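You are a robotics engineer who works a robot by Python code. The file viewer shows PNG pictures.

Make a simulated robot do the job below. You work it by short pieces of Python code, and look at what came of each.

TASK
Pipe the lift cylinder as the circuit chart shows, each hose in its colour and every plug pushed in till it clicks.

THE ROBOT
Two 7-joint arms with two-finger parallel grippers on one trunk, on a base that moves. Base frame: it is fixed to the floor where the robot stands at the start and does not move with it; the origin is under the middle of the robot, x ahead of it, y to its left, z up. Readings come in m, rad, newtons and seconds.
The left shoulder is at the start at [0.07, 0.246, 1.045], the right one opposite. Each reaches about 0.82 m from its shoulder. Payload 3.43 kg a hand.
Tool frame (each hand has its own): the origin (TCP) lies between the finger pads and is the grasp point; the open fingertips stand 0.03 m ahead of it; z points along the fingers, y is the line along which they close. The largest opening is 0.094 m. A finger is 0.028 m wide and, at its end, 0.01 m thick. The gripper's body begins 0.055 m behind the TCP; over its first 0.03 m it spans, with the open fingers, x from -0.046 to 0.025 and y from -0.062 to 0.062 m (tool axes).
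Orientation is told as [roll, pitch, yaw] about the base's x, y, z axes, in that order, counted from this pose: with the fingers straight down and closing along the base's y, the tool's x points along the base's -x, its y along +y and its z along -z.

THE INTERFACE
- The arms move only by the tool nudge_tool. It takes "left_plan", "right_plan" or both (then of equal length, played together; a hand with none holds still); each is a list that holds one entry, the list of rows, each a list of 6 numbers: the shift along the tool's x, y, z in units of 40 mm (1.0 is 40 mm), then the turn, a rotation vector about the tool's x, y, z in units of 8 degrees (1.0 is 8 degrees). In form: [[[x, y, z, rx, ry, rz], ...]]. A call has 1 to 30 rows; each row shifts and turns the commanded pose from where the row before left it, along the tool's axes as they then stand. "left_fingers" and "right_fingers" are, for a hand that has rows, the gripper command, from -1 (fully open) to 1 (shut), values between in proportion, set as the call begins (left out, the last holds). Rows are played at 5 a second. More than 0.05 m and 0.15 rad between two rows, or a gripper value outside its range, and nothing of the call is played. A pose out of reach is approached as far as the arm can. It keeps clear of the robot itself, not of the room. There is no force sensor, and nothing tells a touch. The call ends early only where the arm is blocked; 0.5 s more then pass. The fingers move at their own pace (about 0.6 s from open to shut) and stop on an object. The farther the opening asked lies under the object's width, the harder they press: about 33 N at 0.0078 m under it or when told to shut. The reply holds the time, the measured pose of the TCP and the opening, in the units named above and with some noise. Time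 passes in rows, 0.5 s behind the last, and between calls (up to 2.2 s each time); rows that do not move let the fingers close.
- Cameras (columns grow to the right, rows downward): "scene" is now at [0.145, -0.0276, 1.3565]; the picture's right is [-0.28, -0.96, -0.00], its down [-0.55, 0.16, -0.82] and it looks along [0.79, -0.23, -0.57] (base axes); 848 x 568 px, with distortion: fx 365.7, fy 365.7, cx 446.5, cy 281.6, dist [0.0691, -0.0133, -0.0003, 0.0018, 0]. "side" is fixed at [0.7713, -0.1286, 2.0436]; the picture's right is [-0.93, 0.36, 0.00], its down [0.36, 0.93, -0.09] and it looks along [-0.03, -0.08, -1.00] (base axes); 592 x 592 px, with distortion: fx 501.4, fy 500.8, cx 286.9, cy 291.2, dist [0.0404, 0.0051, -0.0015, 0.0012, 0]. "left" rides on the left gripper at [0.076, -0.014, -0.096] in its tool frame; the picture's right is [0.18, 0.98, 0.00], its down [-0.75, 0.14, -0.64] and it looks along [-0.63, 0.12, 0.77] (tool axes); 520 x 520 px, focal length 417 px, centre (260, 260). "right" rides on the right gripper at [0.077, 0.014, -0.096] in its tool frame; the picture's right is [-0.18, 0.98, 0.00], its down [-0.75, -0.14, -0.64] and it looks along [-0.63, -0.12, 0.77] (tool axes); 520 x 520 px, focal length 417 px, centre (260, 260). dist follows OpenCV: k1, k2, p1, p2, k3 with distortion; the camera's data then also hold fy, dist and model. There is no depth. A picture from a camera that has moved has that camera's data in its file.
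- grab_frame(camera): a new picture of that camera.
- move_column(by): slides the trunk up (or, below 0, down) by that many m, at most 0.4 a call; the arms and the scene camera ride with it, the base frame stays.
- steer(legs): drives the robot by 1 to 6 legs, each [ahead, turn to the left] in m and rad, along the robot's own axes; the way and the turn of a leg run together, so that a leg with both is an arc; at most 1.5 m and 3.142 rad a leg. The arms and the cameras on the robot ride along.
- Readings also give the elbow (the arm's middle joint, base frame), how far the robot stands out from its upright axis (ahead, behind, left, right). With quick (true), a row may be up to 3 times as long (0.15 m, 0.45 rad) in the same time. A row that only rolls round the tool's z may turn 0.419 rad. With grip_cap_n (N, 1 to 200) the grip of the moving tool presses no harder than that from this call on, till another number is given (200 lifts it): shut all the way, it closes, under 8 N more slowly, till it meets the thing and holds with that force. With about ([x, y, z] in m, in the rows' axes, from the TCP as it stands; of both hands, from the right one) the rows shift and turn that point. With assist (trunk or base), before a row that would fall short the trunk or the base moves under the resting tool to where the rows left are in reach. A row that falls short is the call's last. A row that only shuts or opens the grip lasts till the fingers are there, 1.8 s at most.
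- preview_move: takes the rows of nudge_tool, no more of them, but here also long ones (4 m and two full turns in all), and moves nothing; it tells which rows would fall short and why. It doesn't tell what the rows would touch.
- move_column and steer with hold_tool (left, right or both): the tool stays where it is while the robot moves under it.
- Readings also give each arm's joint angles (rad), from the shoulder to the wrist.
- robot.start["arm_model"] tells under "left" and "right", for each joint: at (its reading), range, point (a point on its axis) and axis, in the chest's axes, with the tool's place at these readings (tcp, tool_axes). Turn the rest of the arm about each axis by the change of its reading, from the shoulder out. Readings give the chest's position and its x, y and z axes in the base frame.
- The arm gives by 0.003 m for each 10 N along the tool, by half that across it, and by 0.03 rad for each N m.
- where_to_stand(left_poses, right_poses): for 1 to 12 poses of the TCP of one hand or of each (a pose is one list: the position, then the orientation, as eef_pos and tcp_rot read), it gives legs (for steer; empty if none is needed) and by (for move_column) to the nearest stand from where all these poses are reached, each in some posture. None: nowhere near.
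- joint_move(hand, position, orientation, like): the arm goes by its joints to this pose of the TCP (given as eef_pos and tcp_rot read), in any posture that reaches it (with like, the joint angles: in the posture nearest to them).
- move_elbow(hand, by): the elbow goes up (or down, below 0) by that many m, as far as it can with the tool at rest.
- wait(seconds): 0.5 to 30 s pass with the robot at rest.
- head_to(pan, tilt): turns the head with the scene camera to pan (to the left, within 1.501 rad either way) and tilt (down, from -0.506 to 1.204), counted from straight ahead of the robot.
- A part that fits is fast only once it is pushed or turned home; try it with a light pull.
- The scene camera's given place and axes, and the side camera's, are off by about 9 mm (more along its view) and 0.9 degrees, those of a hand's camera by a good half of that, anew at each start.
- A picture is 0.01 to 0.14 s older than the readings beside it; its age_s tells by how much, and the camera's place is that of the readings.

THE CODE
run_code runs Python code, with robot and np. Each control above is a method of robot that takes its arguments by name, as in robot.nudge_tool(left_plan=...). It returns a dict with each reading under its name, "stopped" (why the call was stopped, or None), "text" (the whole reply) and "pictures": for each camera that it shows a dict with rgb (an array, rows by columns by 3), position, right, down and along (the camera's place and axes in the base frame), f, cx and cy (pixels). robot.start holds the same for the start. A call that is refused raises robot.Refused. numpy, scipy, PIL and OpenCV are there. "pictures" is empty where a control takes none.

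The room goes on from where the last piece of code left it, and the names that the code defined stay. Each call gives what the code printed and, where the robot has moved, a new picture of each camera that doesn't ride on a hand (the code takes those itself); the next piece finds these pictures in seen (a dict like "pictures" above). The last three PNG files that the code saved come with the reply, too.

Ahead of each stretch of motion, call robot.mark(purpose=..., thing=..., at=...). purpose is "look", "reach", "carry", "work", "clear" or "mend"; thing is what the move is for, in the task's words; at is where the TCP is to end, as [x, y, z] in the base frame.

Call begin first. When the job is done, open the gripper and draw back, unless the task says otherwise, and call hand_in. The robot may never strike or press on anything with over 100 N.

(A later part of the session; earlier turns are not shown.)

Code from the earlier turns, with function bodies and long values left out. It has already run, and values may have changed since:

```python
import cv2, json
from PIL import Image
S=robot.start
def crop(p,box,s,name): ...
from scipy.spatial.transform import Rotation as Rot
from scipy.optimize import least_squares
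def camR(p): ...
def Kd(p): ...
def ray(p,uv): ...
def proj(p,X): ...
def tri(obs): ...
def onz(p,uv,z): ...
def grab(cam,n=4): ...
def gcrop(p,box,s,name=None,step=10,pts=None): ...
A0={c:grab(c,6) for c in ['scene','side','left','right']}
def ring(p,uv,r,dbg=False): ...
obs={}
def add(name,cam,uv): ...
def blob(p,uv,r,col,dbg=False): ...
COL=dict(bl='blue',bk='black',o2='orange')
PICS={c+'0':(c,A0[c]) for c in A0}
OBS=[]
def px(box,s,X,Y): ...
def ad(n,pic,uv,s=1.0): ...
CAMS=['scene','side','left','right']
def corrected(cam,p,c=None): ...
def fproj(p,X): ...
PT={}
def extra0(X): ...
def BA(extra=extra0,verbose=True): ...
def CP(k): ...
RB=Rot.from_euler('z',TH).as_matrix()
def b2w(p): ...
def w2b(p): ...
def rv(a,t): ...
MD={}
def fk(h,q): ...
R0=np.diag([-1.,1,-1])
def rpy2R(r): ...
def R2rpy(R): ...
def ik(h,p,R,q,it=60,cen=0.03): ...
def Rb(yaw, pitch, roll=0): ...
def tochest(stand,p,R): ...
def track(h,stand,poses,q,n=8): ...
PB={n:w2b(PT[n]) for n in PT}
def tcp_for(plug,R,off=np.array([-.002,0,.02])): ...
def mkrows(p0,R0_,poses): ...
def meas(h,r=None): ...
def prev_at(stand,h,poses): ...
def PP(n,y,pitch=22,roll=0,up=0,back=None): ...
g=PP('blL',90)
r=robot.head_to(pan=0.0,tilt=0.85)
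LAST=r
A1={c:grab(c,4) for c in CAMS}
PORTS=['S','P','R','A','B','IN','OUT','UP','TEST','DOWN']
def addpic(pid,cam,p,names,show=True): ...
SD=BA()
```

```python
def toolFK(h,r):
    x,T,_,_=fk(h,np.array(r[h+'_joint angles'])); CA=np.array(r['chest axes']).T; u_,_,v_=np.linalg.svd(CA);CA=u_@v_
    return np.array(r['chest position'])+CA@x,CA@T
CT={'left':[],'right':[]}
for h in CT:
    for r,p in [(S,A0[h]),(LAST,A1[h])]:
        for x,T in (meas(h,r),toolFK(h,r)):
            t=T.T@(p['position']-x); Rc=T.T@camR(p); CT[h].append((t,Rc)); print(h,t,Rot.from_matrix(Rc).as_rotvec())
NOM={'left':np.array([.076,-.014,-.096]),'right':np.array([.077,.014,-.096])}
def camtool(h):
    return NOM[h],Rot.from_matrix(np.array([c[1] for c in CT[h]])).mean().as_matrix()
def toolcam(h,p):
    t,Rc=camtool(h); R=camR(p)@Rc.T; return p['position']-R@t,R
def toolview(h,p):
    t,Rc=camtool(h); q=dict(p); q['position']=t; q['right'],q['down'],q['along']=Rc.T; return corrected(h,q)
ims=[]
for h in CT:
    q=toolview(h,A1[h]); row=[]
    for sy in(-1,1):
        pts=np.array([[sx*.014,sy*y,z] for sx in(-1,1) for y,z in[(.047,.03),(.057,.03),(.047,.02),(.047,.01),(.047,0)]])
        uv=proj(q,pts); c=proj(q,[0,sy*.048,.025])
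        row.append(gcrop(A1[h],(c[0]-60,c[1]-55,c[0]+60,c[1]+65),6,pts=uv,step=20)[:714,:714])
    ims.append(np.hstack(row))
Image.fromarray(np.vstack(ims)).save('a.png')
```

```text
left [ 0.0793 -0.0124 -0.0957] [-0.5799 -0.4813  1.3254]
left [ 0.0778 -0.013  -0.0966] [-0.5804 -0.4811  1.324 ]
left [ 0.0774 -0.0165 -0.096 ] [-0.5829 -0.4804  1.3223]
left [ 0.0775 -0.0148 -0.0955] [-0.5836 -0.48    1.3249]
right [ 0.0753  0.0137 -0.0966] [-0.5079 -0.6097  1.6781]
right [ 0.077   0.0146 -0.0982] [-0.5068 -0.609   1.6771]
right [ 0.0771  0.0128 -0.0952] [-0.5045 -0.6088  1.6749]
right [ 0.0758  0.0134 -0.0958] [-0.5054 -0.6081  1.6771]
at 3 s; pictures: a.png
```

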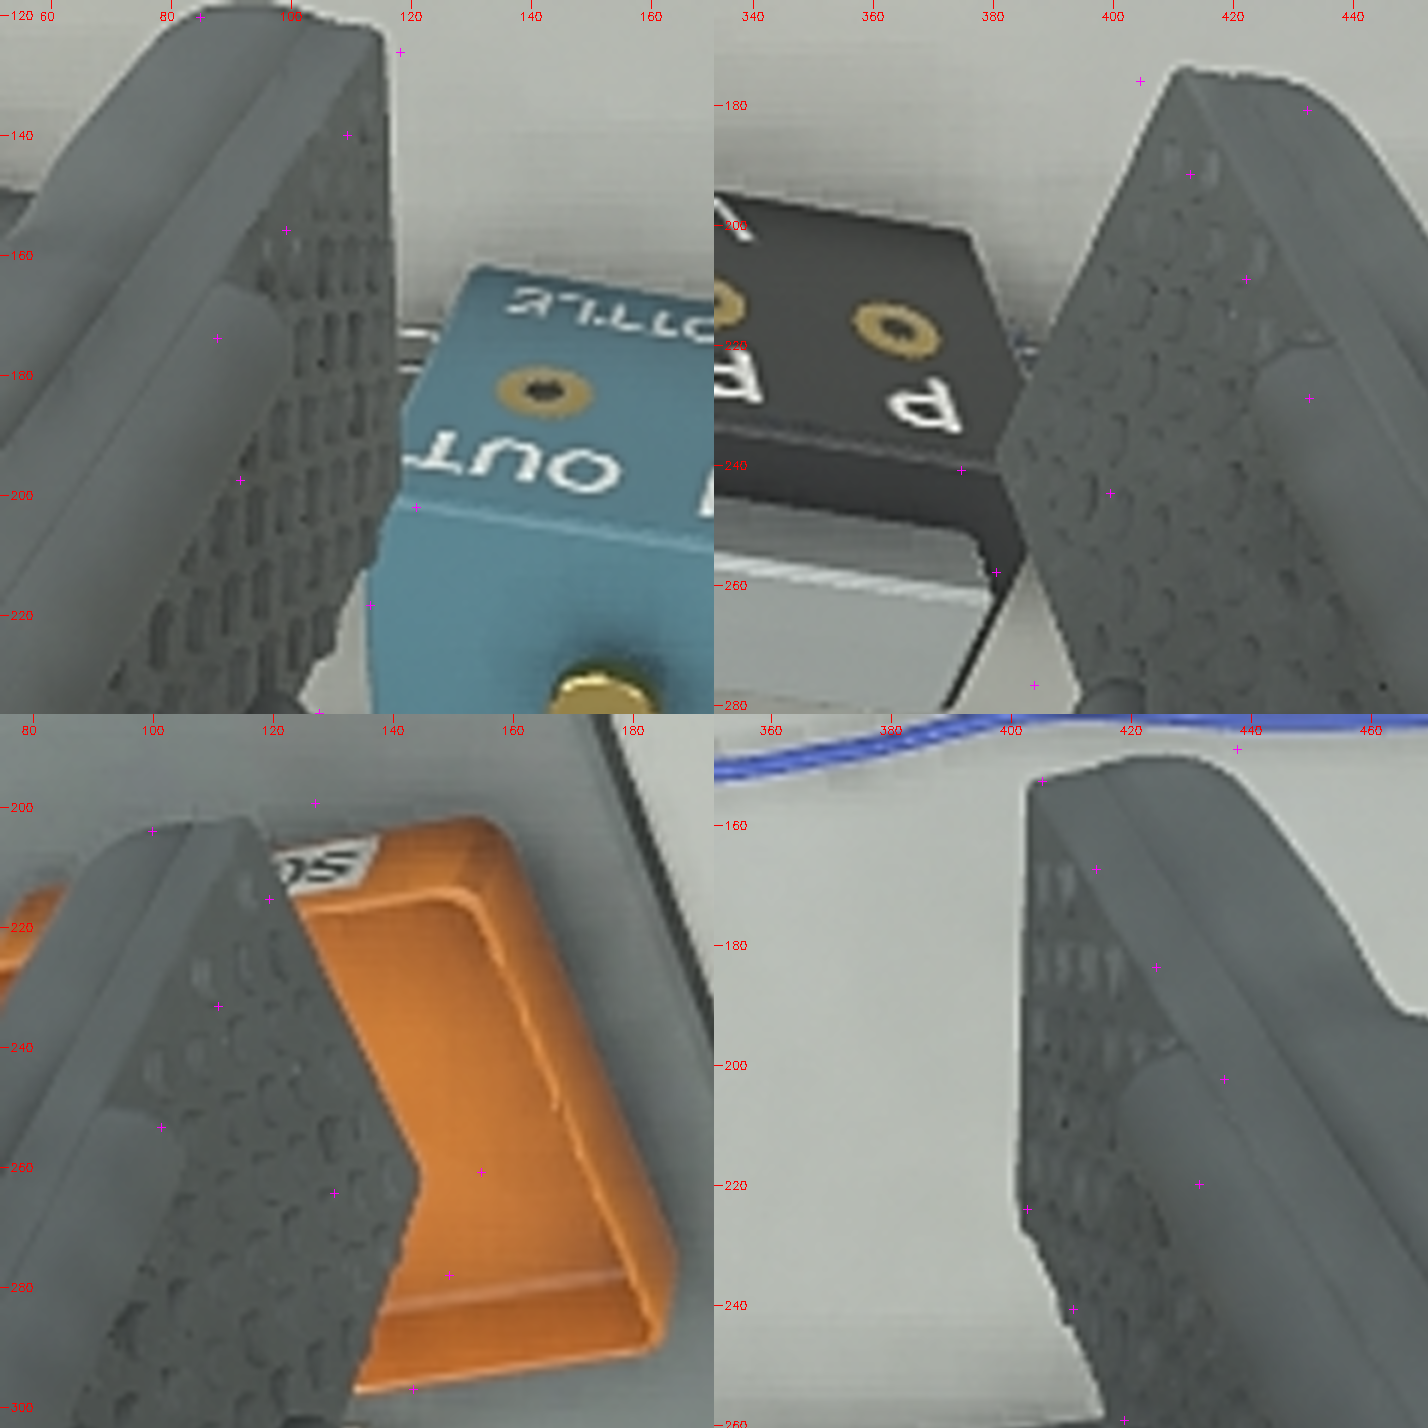

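```python
def tv0(h,p):
    t,Rc=camtool(h); q=dict(p); q['position']=t; q['right'],q['down'],q['along']=Rc.T; return q
FC={'left':{(1,-1):(115.5,122.5),(-1,-1):(118.3,198),(1,1):(410.3,173.5),(-1,1):(380.7,238)},
    'right':{(1,-1):(117.5,201.3),(-1,-1):(144.7,261),(1,1):(402.8,153.2),(-1,1):(401,225)}}
for h in FC:
    PICS[h+'T']=(h,tv0(h,A1[h]))
    for (sx,sy),uv in FC[h].items():
        n='f%d%d'%(sx,sy); ad(n,h+'T',uv,1.0); PT[n]=np.array([sx*.014,sy*.047,.03])
def extra1(X):
    r=list(extra0(X)); F=np.array([X['f%d%d'%(sx,sy)]*[sx,sy,1] for sx in(1,-1) for sy in(1,-1)])
    m=F.mean(0); r+=list(((F-m)/.0002).ravel()); r+=list((m-[.0137,.047,.03])/[.0007,.001,.0005])
    ps=[n for n in PORTS]; z=np.array([X[n][2] for n in ps]); r+=list((z-z.mean())/.0003)
    Q=np.array([X[n][:2] for n in ps]); Q=Q-Q.mean(0); d=Q[0]-Q[-1]; d/=np.linalg.norm(d); r+=list((Q@[d[1],-d[0]])/.0004)
    return np.array(r)
SD=BA(extra1)
for n in PORTS+['blL','blR','orL','orR','bkL','bkR','o2R','val_bl']: print(n,w2b(PT[n]),SD[n])
print([PT[n] for n in PT if n[0]=='f'])
d=PT['S']-PT['DOWN']; print(np.degrees(-np.arctan2(d[0],d[1])))
def axis_dir(p,X,col,z=None):
    # rectified top view around X, 0.25 mm a pixel, bench axes (up = +u, left = +v)
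    n=160; g=(np.arange(-n,n))*.00025; V,U=np.meshgrid(-g,-g); B=w2b(X)
    W=np.c_[B[0]+U.ravel(),B[1]+V.ravel(),np.full(U.size,B[2] if z is None else z)]@RB.T
    uv=fproj(p,W).astype(np.float32).reshape(2*n,2*n,2)
    im=cv2.remap(p['rgb'],uv[...,0],uv[...,1],cv2.INTER_CUBIC)
    cv2.line(im,(n,0),(n,2*n),(255,0,255),1);cv2.line(im,(0,n),(2*n,n),(255,0,255),1); return im
ims=[axis_dir(CP(k),PT[n],0) for k,n in [('scene1','blL'),('side0','blL'),('left1','blL'),('left0','blL'),('scene1','orL'),('side0','orL'),('left0','orL'),('left0','bkL'),('right1','blR'),('right0','blR'),('right0','orR'),('right0','bkR')]]
Image.fromarray(np.vstack([np.hstack(ims[i:i+4]) for i in (0,4,8)])).save('a.png')
```

```text
scene [-0.0011 -0.0027 -0.0075 -0.0075  0.0156  0.0134] [0.0018 0.0023 0.002  0.0036 0.0025 0.0019]
side [-0.0003  0.0008  0.     -0.0028  0.0055 -0.0029] [0.0049 0.004  0.0036 0.0032 0.0041 0.0025]
left [-0.0008  0.0024  0.0047 -0.0062 -0.0007  0.0015] [0.0006 0.0007 0.0019 0.0034 0.0031 0.0021]
right [ 0.0005 -0.0032  0.0014  0.0084 -0.005  -0.0022] [0.0006 0.0007 0.002  0.0029 0.0026 0.0021]
scene0 rms 0.42 max 1.84 val_tr
left0 rms 0.33 max 1.09 val_tr
right0 rms 0.29 max 0.53 bkR
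side0 rms 0.28 max 0.62 tabL
scene1 rms 0.20 max 0.54 bkR
left1 rms 0.18 max 0.37 blL
right1 rms 0.45 max 1.11 bkR
leftT rms 0.28 max 0.46 f-11
rightT rms 0.64 max 0.88 f-1-1
S [0.859  0.3225 0.8708] [0.0027 0.002  0.0026]
P [0.8584 0.2089 0.8708] [0.0024 0.0016 0.0026]
R [0.8581 0.1649 0.8708] [0.0024 0.0015 0.0026]
A [0.8579 0.1211 0.8708] [0.0023 0.0014 0.0026]
B [0.8577 0.0772 0.8708] [0.0022 0.0013 0.0026]
IN [ 0.8569 -0.0274  0.8708] [0.0021 0.0012 0.0026]
OUT [ 0.8567 -0.0753  0.8708] [0.002  0.0012 0.0026]
UP [ 0.8563 -0.175   0.8708] [0.0019 0.0012 0.0026]
TEST [ 0.8559 -0.2411  0.8707] [0.0019 0.0012 0.0026]
DOWN [ 0.8556 -0.3069  0.8708] [0.0019 0.0013 0.0026]
blL [0.7492 0.2982 0.8298] [0.0023 0.0019 0.0023]
blR [ 0.664  -0.3811  0.8298] [0.0015 0.0013 0.0023]
orL [0.656  0.3465 0.8298] [0.0022 0.002  0.0023]
orR [ 0.6342 -0.1166  0.8298] [0.0015 0.0011 0.0023]
bkL [0.5307 0.1147 0.8296] [0.0016 0.0013 0.0023]
bkR [ 0.5291 -0.3098  0.8296] [0.0013 0.0011 0.0023]
o2R [ 1.0571 -0.396   0.8303] [0.0031 0.0023 0.0039]
val_bl [0.8584 0.2363 0.8232] [0.0039 0.0022 0.0033]
[array([ 0.0136, -0.0477,  0.03  ]), array([-0.0136, -0.0478,  0.03  ]), array([0.0137, 0.0477, 0.03  ]), array([-0.0137,  0.0478,  0.0299])]
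-12.310952553475563
at 3 s; pictures: a.png
```

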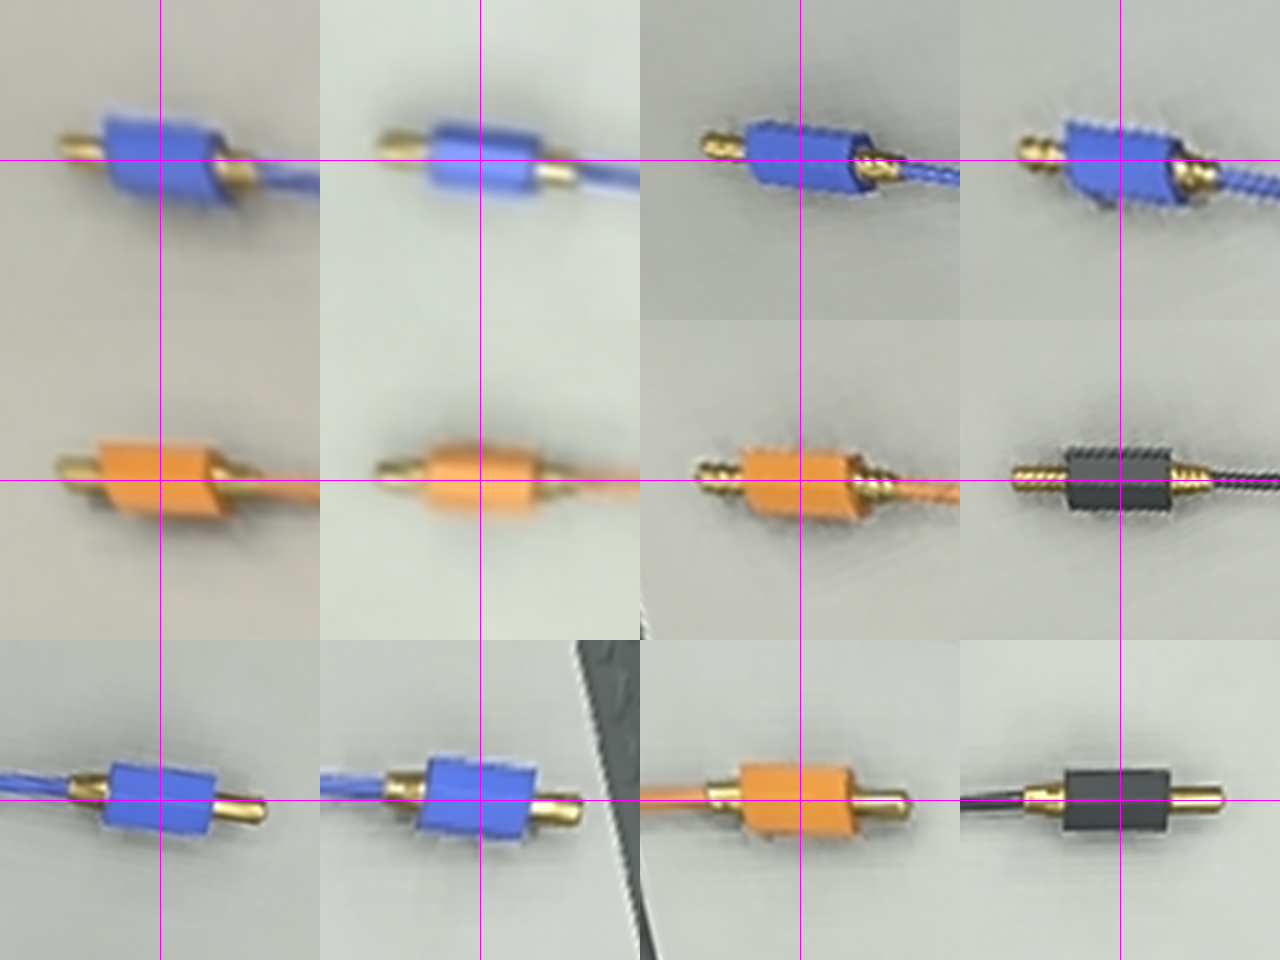

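```python
TH=np.radians(-12.3); RB=Rot.from_euler('z',TH).as_matrix()
PB={n:w2b(PT[n]) for n in PT}
PITCH=14
def smoothpath(p0,R0_,way,vmax=.035,wmax=.125,blend=.03,ease=2.0,n=None):
    # piecewise path, corners rounded, eased at both ends; returns poses, one a row
    P=[np.array(p0)];Q=[R0_];seg=[]
    for p,R in way:
        w=Rot.from_matrix(R@Q[-1].T).as_rotvec(); L=max(np.linalg.norm(p-P[-1])/vmax,np.linalg.norm(w)/wmax,1e-3)
        seg.append((L,w)); P.append(np.array(p));Q.append(R)
    T=np.r_[0,np.cumsum([s[0] for s in seg])]
    def at(t):
        t=min(max(t,0),T[-1]); i=min(np.searchsorted(T,t,'right')-1,len(seg)-1); f=(t-T[i])/seg[i][0]
        return P[i]+(P[i+1]-P[i])*f,Rot.from_rotvec(seg[i][1]*f).as_matrix()@Q[i]
    W=min(ease,T[-1]) if T[-1]<ease else ease
    N=n or max(1,int(np.ceil(T[-1]+W-1e-6))); out=[]
    for k in range(1,N+1):
        t=k/N*(T[-1]+W); ss=[at(t-W*a) for a in np.linspace(0,1,9)]
        out.append((np.mean([s[0] for s in ss],0),Rot.from_matrix(np.array([s[1] for s in ss])).mean().as_matrix()))
    out[-1]=(P[-1],Q[-1]); return out
def W_(pose): return RB@np.array(pose[0]),RB@pose[1]
def B_(pose): return RB.T@np.array(pose[0]),RB.T@pose[1]
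def campose(h):
    p=robot.grab_frame(camera=h)['pictures'][h]; return toolcam(h,p)
CMD={h:campose(h) for h in('left','right')}
def fing(w): return float(np.clip(1-2*w/.094,-1,1))
def ypr(R):
    a=Rot.from_matrix(R@R0.T).as_euler('ZXY',degrees=True); return np.round([a[0],-a[2],a[1]],2)
def report(h):
    c=B_(CMD[h]); m=B_(meas(h)); k=B_(campose(h)); f=B_(toolFK(h,LAST))
    print(h,'cmd',c[0],ypr(c[1]),'| eef-cmd',np.round((m[0]-c[0])*1e3,1),'cam-cmd',np.round((k[0]-c[0])*1e3,1),ypr(k[1]),'fk-cmd',np.round((f[0]-c[0])*1e3,1),'w',LAST[h+'_width'],'q',np.round(LAST[h+'_joint angles'],2))
def go(left=None,right=None,lf=None,rf=None,dry=False,cap=None,**kw):
    global LAST
    ways={h:[W_(x) for x in w] for h,w in(('left',left),('right',right)) if w is not None}
    n=max(len(smoothpath(*CMD[h],w,**kw)) for h,w in ways.items())
    paths={h:smoothpath(*CMD[h],w,**{**kw,'n':n}) for h,w in ways.items()}
    rows={h:mkrows(*CMD[h],p) for h,p in paths.items()}
    pv=robot.preview_move(**{h+'_plan':[r[:30]] for h,r in rows.items()})
    if dry or 'every row is in reach' not in pv['text']:
        print('rows',n,'PREVIEW:',pv['text']); return False
    for i in range(0,n,30):
        a={h+'_plan':[r[i:i+30]] for h,r in rows.items()}
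        if lf is not None: a['left_fingers']=lf
        if rf is not None: a['right_fingers']=rf
        if cap: a['grip_cap_n']=cap
        LAST=robot.nudge_tool(**a)
        if LAST['stopped']:
            print('STOPPED',LAST['stopped'],LAST['text'])
            for h in ways: CMD[h]=campose(h)
            return False
    for h in ways: CMD[h]=paths[h][-1]
    print('rows',n,'t',LAST['time'],'chest',np.round(LAST['chest position'],4))
    for h in ways: report(h)
    return True
def mark(purpose,thing,pb): robot.mark(purpose=purpose,thing=thing,at=[round(float(x),4) for x in b2w(pb)])
def grasp_pose(C,yaw,pitch=PITCH,roll=0,s=-.003,low=.0012,up=0,axh=.0064):
    # C plug centre; lowest fingertip corner 'low' above the bench
    R=Rb(yaw,pitch,roll); d=Rot.from_euler('z',yaw,degrees=True).apply([1,0,0])
    F=np.array(C)+d*s+[0,0,-axh+low+.0137*np.sin(np.radians(pitch))+up]
    return F-R[:,2]*.03,R
g=grasp_pose(PB['blL'],83.8); hv=grasp_pose(PB['blL'],83.8,up=.04)
print(g[0],hv[0],B_(CMD['left'])[0])
mark('reach','blue hose, left plug',g[0])
go(left=[(hv[0]+[-.01,-.02,.06],hv[1]),hv],lf=fing(.04))
L=grab('left'); Image.fromarray(L['rgb']).resize((1040,1040),Image.BICUBIC).save('a.png')
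```

```text
[0.7465 0.2919 0.857 ] [0.7465 0.2919 0.897 ] [0.6481 0.036  1.2269]
rows 16 t 7.0 chest [ 0.185  -0.0204  1.0443]
left cmd [0.7465 0.2919 0.897 ] [83.8 14.   0. ] | eef-cmd [0.8 1.9 1.9] cam-cmd [ 0.4  1.  -0.1] [83.44 13.95  0.06] fk-cmd [0.1 1.7 0.6] w 0.0401 q [ 2.49 -0.02  0.03  1.55 -0.   -1.1   1.97]
at 7 s; pictures: scene, side, a.png
```

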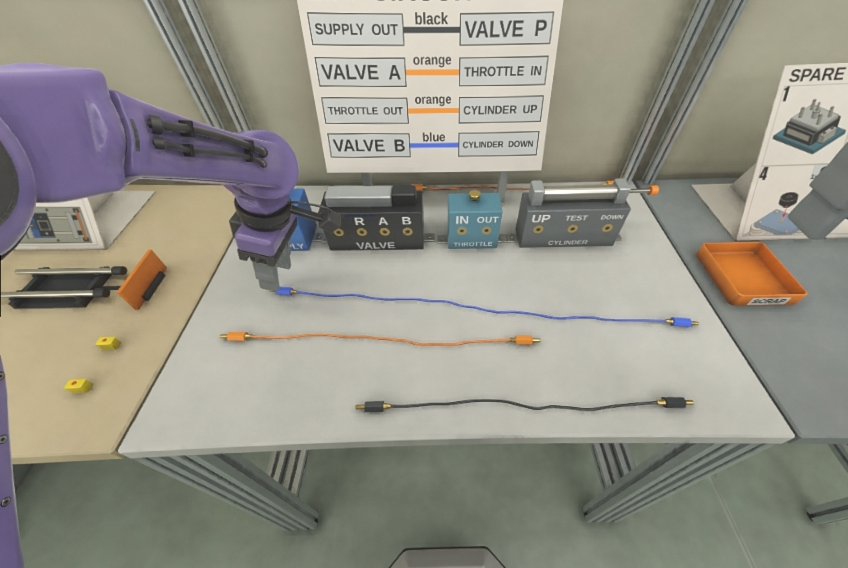

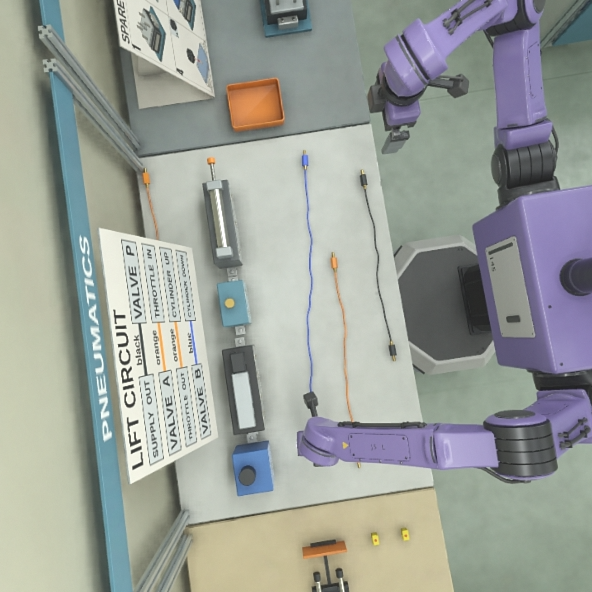

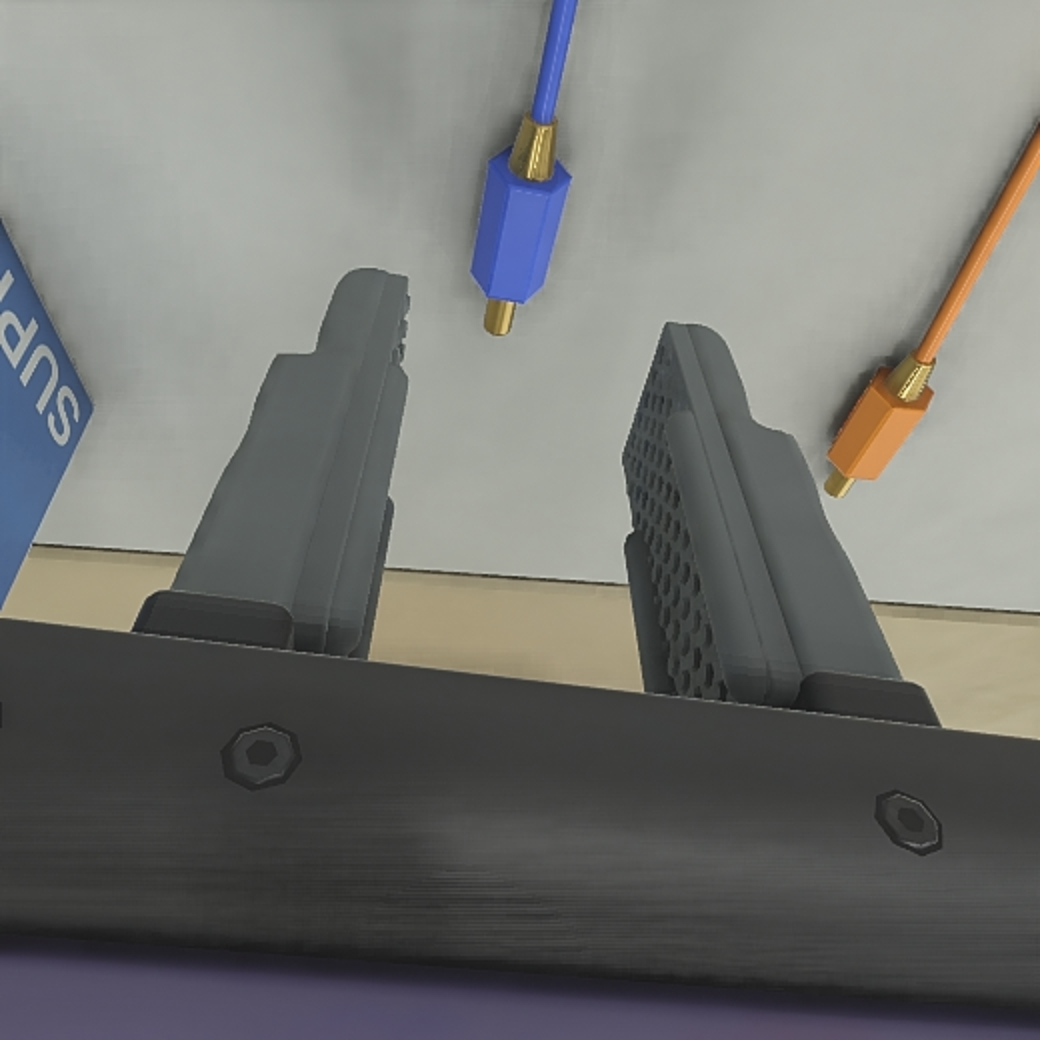

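```python
addpic('left2','left',L,['blL','orL'])
ad('sup_bl','left2',(46.3,201.8),1.0)
SD=BA(extra1); PB={n:w2b(PT[n]) for n in PT}
for n in ['B','blL','orL','blR','sup_bl']: print(n,PB[n],SD[n])
c1=gcrop(L,(220,45,300,180),8);c2=gcrop(L,(400,150,480,285),8)
Image.fromarray(np.hstack([c1,c2])).save('a.png')
```

```text
left2 blL [257.6 118. ] [-7.3 -4. ] None
left2 orL [436.1 216.8] [-9.7 -2.8] None
scene [-0.0016 -0.0029 -0.0063 -0.0084  0.0156  0.0144] [0.0017 0.0022 0.0012 0.0035 0.0024 0.0016]
side [-0.0016  0.0011 -0.0018 -0.0033  0.0045 -0.0016] [0.0049 0.004  0.0026 0.0032 0.004  0.0022]
left [-0.0008  0.0021  0.0065 -0.0077 -0.0005  0.0025] [0.0006 0.0006 0.0013 0.0021 0.0024 0.0018]
right [ 0.0006 -0.0034  0.0033  0.0086 -0.0059 -0.0015] [0.0006 0.0007 0.0014 0.0027 0.0024 0.002 ]
scene0 rms 0.43 max 1.84 val_tr
left0 rms 0.35 max 1.06 val_tr
right0 rms 0.28 max 0.50 tabR
side0 rms 0.30 max 0.62 tabL
scene1 rms 0.25 max 0.71 bkR
left1 rms 0.19 max 0.44 blL
right1 rms 0.42 max 1.00 bkR
leftT rms 0.24 max 0.38 f-11
rightT rms 0.67 max 0.95 f-1-1
left2 rms 0.65 max 0.93 orL
B [0.8603 0.0824 0.8678] [0.0013 0.001  0.0021]
blL [0.7505 0.3039 0.8265] [0.0008 0.0012 0.0016]
orL [0.6574 0.3525 0.8263] [0.0008 0.0013 0.0015]
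blR [ 0.6679 -0.3784  0.8265] [0.0012 0.0011 0.0016]
sup_bl [0.8596 0.3714 0.8192] [0.002  0.0022 0.0024]
at 7 s; pictures: a.png
```

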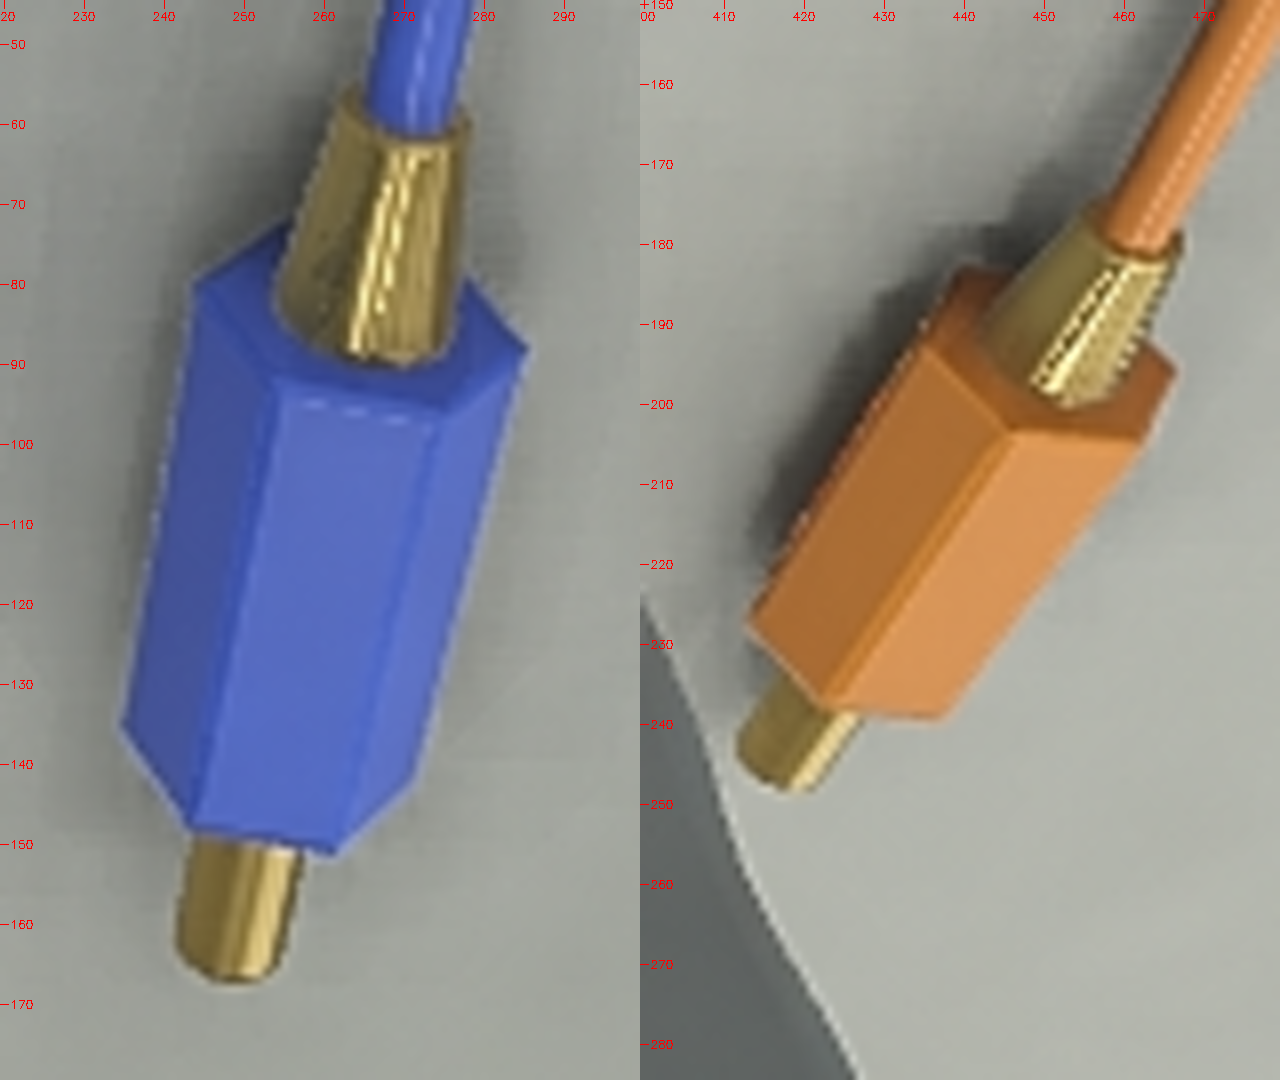

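```python
def hexpt(C,Rp,end,a,r,Lb): return np.array(C)+Rp@np.array([end*Lb/2,r*np.cos(np.radians(a)),r*np.sin(np.radians(a))])
def fit_lying(q,pts,C0,yaw0,z=None,size=None):
    def res(x):
        C=b2w([x[0],x[1],x[2] if z is None else z]); Rp=RB@Rot.from_euler('z',x[3],degrees=True).as_matrix(); r,Lb=size or x[4:6]
        return (fproj(q,np.array([hexpt(C,Rp,e,a,r,Lb) for e,a,_ in pts]))-np.array([uv for _,_,uv in pts])).ravel()
    s=least_squares(res,np.r_[C0,yaw0,.0075,.026],x_scale=[1e-3]*3+[1,1e-3,1e-3]); x=s.x.copy()
    if z is not None: x[2]=z
    return x,np.sqrt(np.mean(s.fun**2))
bp=[(e,a,px((220,45),8,*xy)) for e,a,xy in [(-1,180,(192,283)),(-1,120,(274,390)),(-1,60,(440,410)),(-1,0,(529,346)),(1,180,(119,727)),(1,120,(188,832)),(1,60,(337,857)),(1,0,(412,789))]]
op=[(e,a,px((400,150),8,xy[0]-640,xy[1])) for e,a,xy in [(-1,180,(922,340)),(-1,120,(1010,431)),(-1,60,(1142,442)),(-1,0,(1177,372)),(-1,240,(958,265)),(1,180,(743,624)),(1,120,(825,709)),(1,60,(947,720))]]
def setobs(n,pid,uv,s):
    OBS[:]=[o for o in OBS if not(o[0]==n and o[1]==pid)]; ad(n,pid,uv,s)
for it in range(2):
    for n,pts in(('blL',bp),('orL',op)):
        x,e=fit_lying(CP('left2'),pts,PB[n],85,z=PB[n][2]); print(n,x,e); setobs(n,'left2',proj(CP('left2'),b2w(x[:3])),.5)
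    SD=BA(extra1,it==1); PB={n:w2b(PT[n]) for n in PT}
for n in ['S','B','DOWN','blL','orL','blR','sup_bl','val_bl','cyl_bl']: print(n,PB[n],SD[n])
```

```text
blL [ 0.7503  0.3014  0.8265 83.1959  0.0078  0.0256] 0.40480318512160257
orL [ 0.6582  0.3492  0.8263 88.0088  0.0078  0.0256] 0.26201137726858487
blL [ 0.7504  0.3024  0.8254 83.1164  0.0079  0.0257] 0.40799511535267813
orL [ 0.658   0.3506  0.8248 87.8853  0.0079  0.0257] 0.25879629251179853
scene [-0.0012 -0.0016 -0.0046 -0.0076  0.0162  0.0142] [0.0017 0.0022 0.0012 0.0035 0.0023 0.0016]
side [-0.0015  0.0011  0.001  -0.0028  0.0042 -0.0017] [0.0049 0.004  0.0026 0.0032 0.004  0.0022]
left [-0.0006  0.0022  0.0076 -0.0059 -0.0022  0.0023] [0.0006 0.0006 0.0013 0.0019 0.0023 0.0018]
right [ 0.0007 -0.0034  0.0044  0.0093 -0.0068 -0.0018] [0.0006 0.0007 0.0014 0.0026 0.0024 0.002 ]
scene0 rms 0.43 max 1.84 val_tr
left0 rms 0.37 max 1.07 val_tr
right0 rms 0.31 max 0.58 tabR
side0 rms 0.29 max 0.55 tabL
scene1 rms 0.28 max 0.75 bkR
left1 rms 0.22 max 0.54 blL
right1 rms 0.40 max 0.94 bkR
leftT rms 0.23 max 0.26 f-11
rightT rms 0.66 max 0.96 f-1-1
left2 rms 0.18 max 0.24 orL
S [0.8602 0.3273 0.8669] [0.0014 0.0014 0.0021]
B [0.86   0.0814 0.8669] [0.0013 0.001  0.0021]
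DOWN [ 0.8595 -0.3035  0.8669] [0.0015 0.0011 0.0021]
blL [0.7503 0.3026 0.8254] [0.0006 0.0011 0.0016]
orL [0.6577 0.351  0.8248] [0.0007 0.0012 0.0014]
blR [ 0.6682 -0.3789  0.8253] [0.0012 0.0011 0.0016]
sup_bl [0.859  0.3707 0.8195] [0.002  0.0021 0.0024]
val_bl [0.8599 0.2408 0.8193] [0.003  0.0018 0.0026]
cyl_bl [ 0.8596 -0.1438  0.8193] [0.0022 0.0015 0.0025]
at 7 s; pictures: none, as the robot has not moved
```

```python
c1=gcrop(L,(170,120,230,190),10);c2=gcrop(L,(310,145,370,215),10);c3=gcrop(L,(290,195,350,265),10)
d1=gcrop(A1['left'],(80,105,140,175),10);d2=gcrop(A1['left'],(387,157,447,227),10);d3=gcrop(A1['left'],(360,204,420,274),10)
Image.fromarray(np.vstack([np.hstack([c1,c2,c3]),np.hstack([d1,d2,d3])])).save('a.png')
print([PT[n] for n in PT if n[0]=='f'])
```

```text
[array([ 0.0133, -0.0467,  0.0299]), array([-0.0133, -0.0468,  0.0299]), array([0.0134, 0.0467, 0.0299]), array([-0.0134,  0.0468,  0.0298])]
at 7 s; pictures: a.png
```

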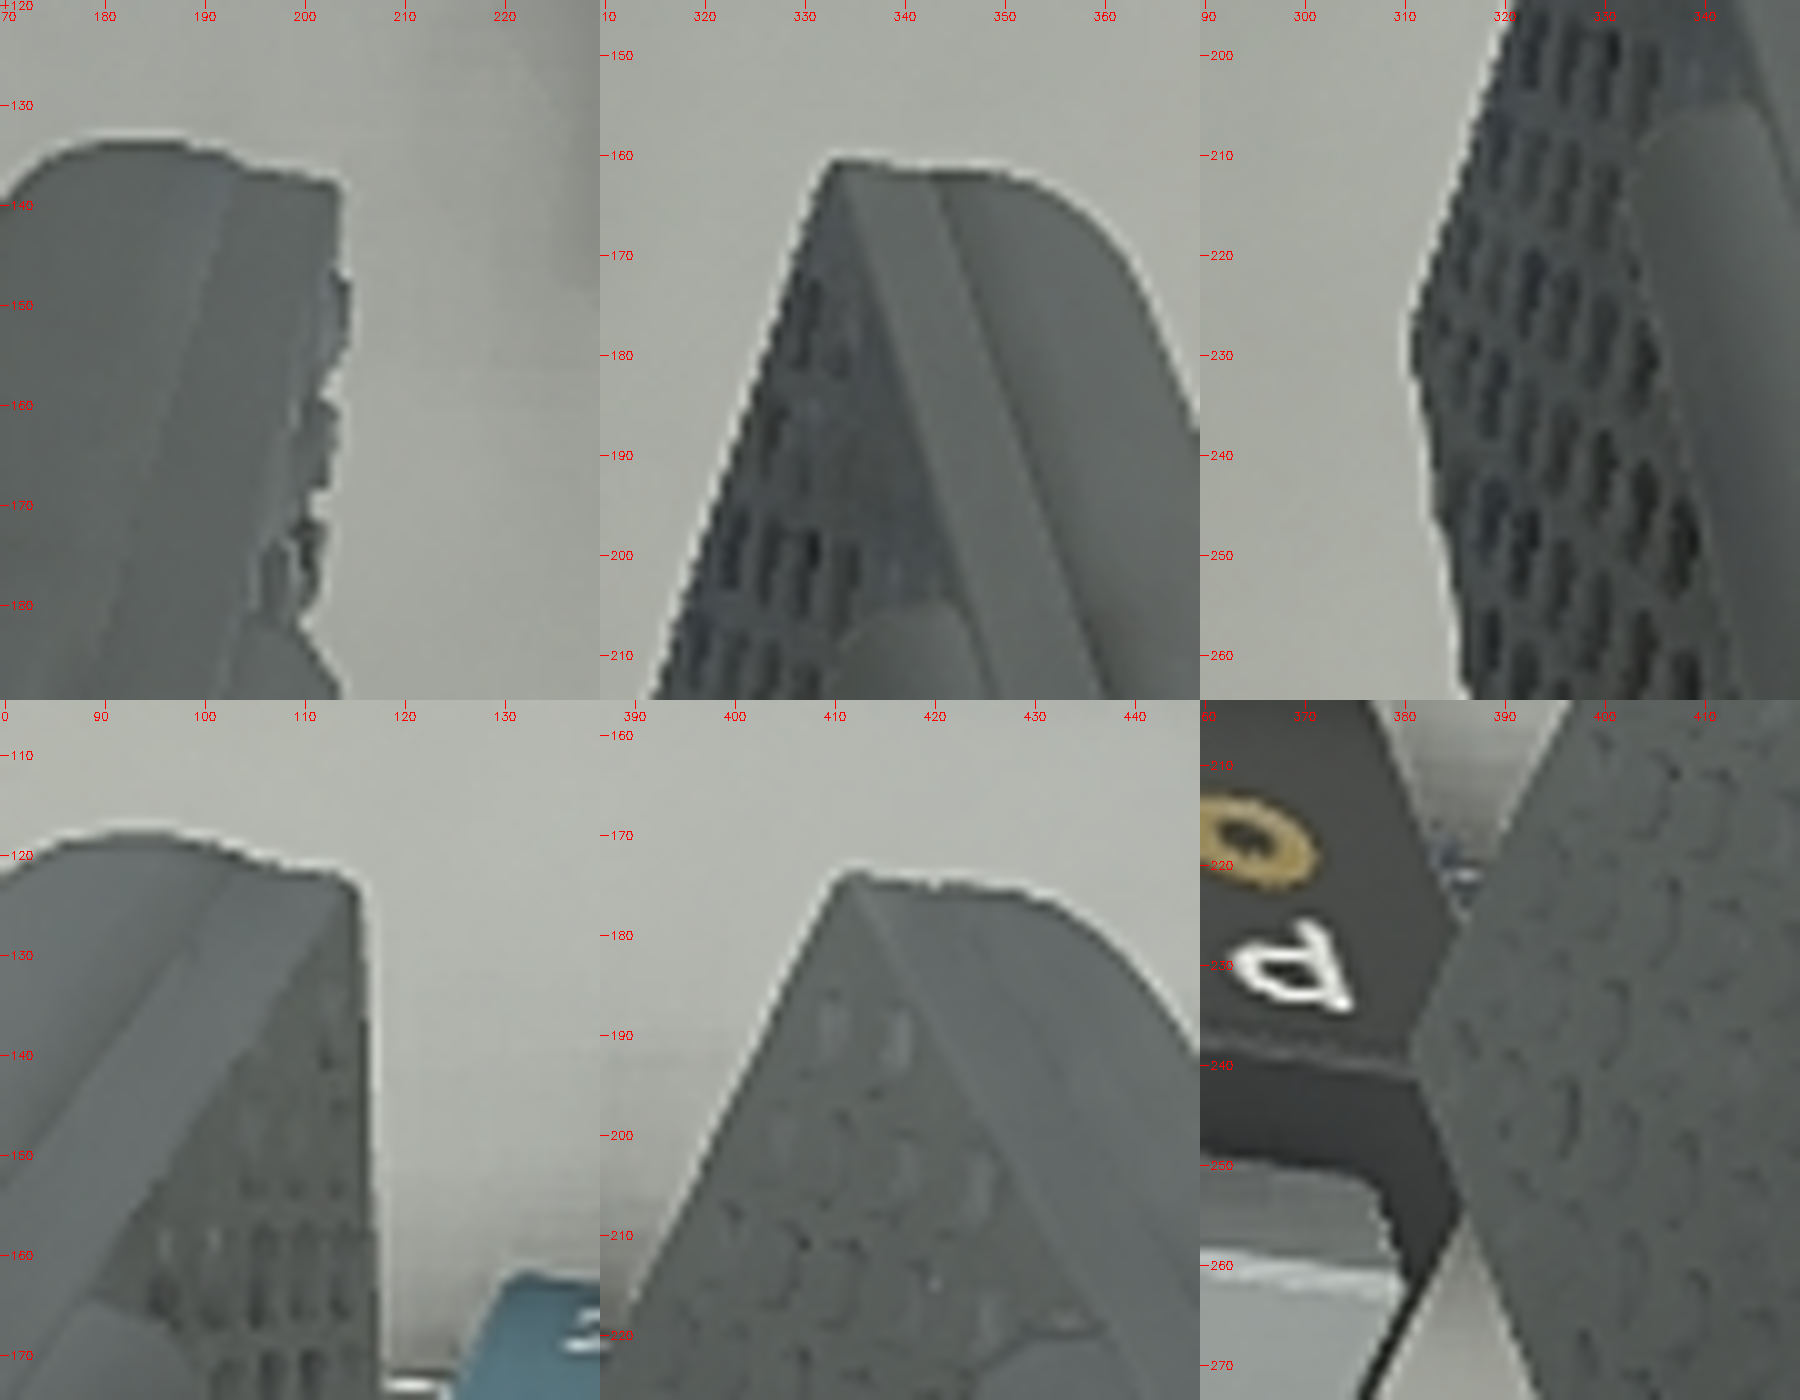

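```python
q=CP('leftT'); dw=(.0938-.0401)/2
for (sx,sy),uv in {(1,-1):(203.8,137.8),(1,1):(332.3,160.2),(-1,1):(310.2,228)}.items():
    X=PT['f%d%d'%(sx,sy)]-[0,sy*dw,0]; print(proj(q,X),uv); n='g%d%d'%(sx,sy); PT[n]=X; ad(n,'leftT',uv,.6)
def extra2(X):
    r=list(extra1(X))
    for sx,sy in[(1,-1),(1,1),(-1,1)]: r+=list((X['g%d%d'%(sx,sy)]-X['f%d%d'%(sx,sy)]+[0,sy*dw,0])/.0001)
    return np.array(r)
SD=BA(extra2); PB={n:w2b(PT[n]) for n in PT}
for n in ['S','B','DOWN','blL','orL','blR','sup_bl']: print(n,PB[n],SD[n])
print([PT[n] for n in PT if n[0]=='f'])
for n,pts in(('blL',bp),('orL',op)):
    print(fit_lying(CP('left2'),pts,PB[n],85,z=PB[n][2]),fit_lying(CP('left2'),pts,PB[n],85,size=(.008,.026)))
```

```text
[205.3314 137.4554] (203.8, 137.8)
[330.7349 159.1669] (332.3, 160.2)
[309.124  226.9065] (310.2, 228)
scene [-0.0012 -0.0011 -0.0056 -0.006   0.0171  0.0146] [0.0017 0.0021 0.001  0.0033 0.0023 0.0016]
side [-0.001   0.0006  0.     -0.0025  0.0041 -0.0008] [0.0049 0.004  0.0025 0.0032 0.004  0.0021]
left [-0.0004  0.0024  0.0063 -0.0063 -0.0037  0.0024] [0.0005 0.0006 0.001  0.0019 0.0021 0.0018]
right [ 0.0009 -0.0033  0.0028  0.0086 -0.0085 -0.0016] [0.0006 0.0007 0.0009 0.0026 0.0022 0.0019]
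scene0 rms 0.43 max 1.82 val_tr
left0 rms 0.37 max 1.05 val_tr
right0 rms 0.32 max 0.65 tabR
side0 rms 0.29 max 0.59 tabL
scene1 rms 0.29 max 0.74 bkR
left1 rms 0.24 max 0.58 blL
right1 rms 0.40 max 0.93 bkR
leftT rms 0.38 max 0.61 f11
rightT rms 0.68 max 0.96 f-1-1
left2 rms 0.18 max 0.27 orL
S [0.8598 0.3263 0.8684] [0.0014 0.0012 0.0018]
B [0.8595 0.0806 0.8684] [0.0012 0.0008 0.0018]
DOWN [ 0.8588 -0.3043  0.8684] [0.0014 0.0011 0.0018]
blL [0.7504 0.3018 0.8263] [0.0006 0.001  0.0014]
orL [0.6577 0.3503 0.8258] [0.0007 0.0011 0.0012]
blR [ 0.6677 -0.3796  0.8264] [0.0011 0.0011 0.0014]
sup_bl [0.8591 0.3697 0.8207] [0.002  0.002  0.0022]
[array([ 0.0135, -0.0473,  0.03  ]), array([-0.0134, -0.0474,  0.03  ]), array([0.0135, 0.0473, 0.0299]), array([-0.0136,  0.0473,  0.0299])]
(array([ 0.7504,  0.3015,  0.8263, 83.0527,  0.0079,  0.0257]), np.float64(0.4090297858142307)) (array([ 0.7504,  0.3029,  0.8243, 83.0508,  0.0075,  0.026 ]), np.float64(0.4117148995417323))
(array([ 0.6581,  0.3497,  0.8258, 87.8482,  0.0079,  0.0257]), np.float64(0.2619285882072331)) (array([ 0.6568,  0.3518,  0.8237, 87.7969,  0.0075,  0.026 ]), np.float64(0.2660728327461076))
at 7 s; pictures: none, as the robot has not moved
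```

```python
def rebase(h):
    CMD[h]=campose(h)
def shut(h,val=1.0,n=1):
    global LAST
    LAST=robot.nudge_tool(**{h+'_plan':[[[0]*6]*n],h+'_fingers':val}); print('t',LAST['time'],LAST['stopped']); report(h)
g=grasp_pose([.7504,.3016,.826],83.1,axh=.0069,low=.001)
off=B_(campose('left'))[0]-B_(CMD['left'])[0]
mark('reach','blue hose, left plug',g[0])
go(left=[(g[0]-off*.7,g[1])],vmax=.02)
L1=grab('left')
shut('left')
L2=grab('left'); Image.fromarray(np.hstack([gcrop(L1,(160,80,380,330),4,step=20),gcrop(L2,(160,80,380,330),4,step=20)])).save('a.png')
```

```text
rows 5 t 8.4 chest [ 0.185  -0.0204  1.0443]
left cmd [0.7489 0.2907 0.8526] [83.1 14.   0. ] | eef-cmd [1.1 0.7 0.7] cam-cmd [ 1.1 -0.4 -0.5] [82.89 14.01  0.11] fk-cmd [1.4 0.2 0.6] w 0.0401 q [ 2.39 -0.04  0.02  1.54 -0.04 -1.    1.96]
t 9.0 None
left cmd [0.7489 0.2907 0.8526] [83.1 14.   0. ] | eef-cmd [1.3 0.5 0.5] cam-cmd [ 1.3 -0.5 -0.6] [82.89 14.01  0.13] fk-cmd [ 0.7  0.1 -0.5] w 0.0145 q [ 2.39 -0.04  0.02  1.54 -0.03 -1.    1.96]
at 9 s; pictures: scene, side, a.png
```

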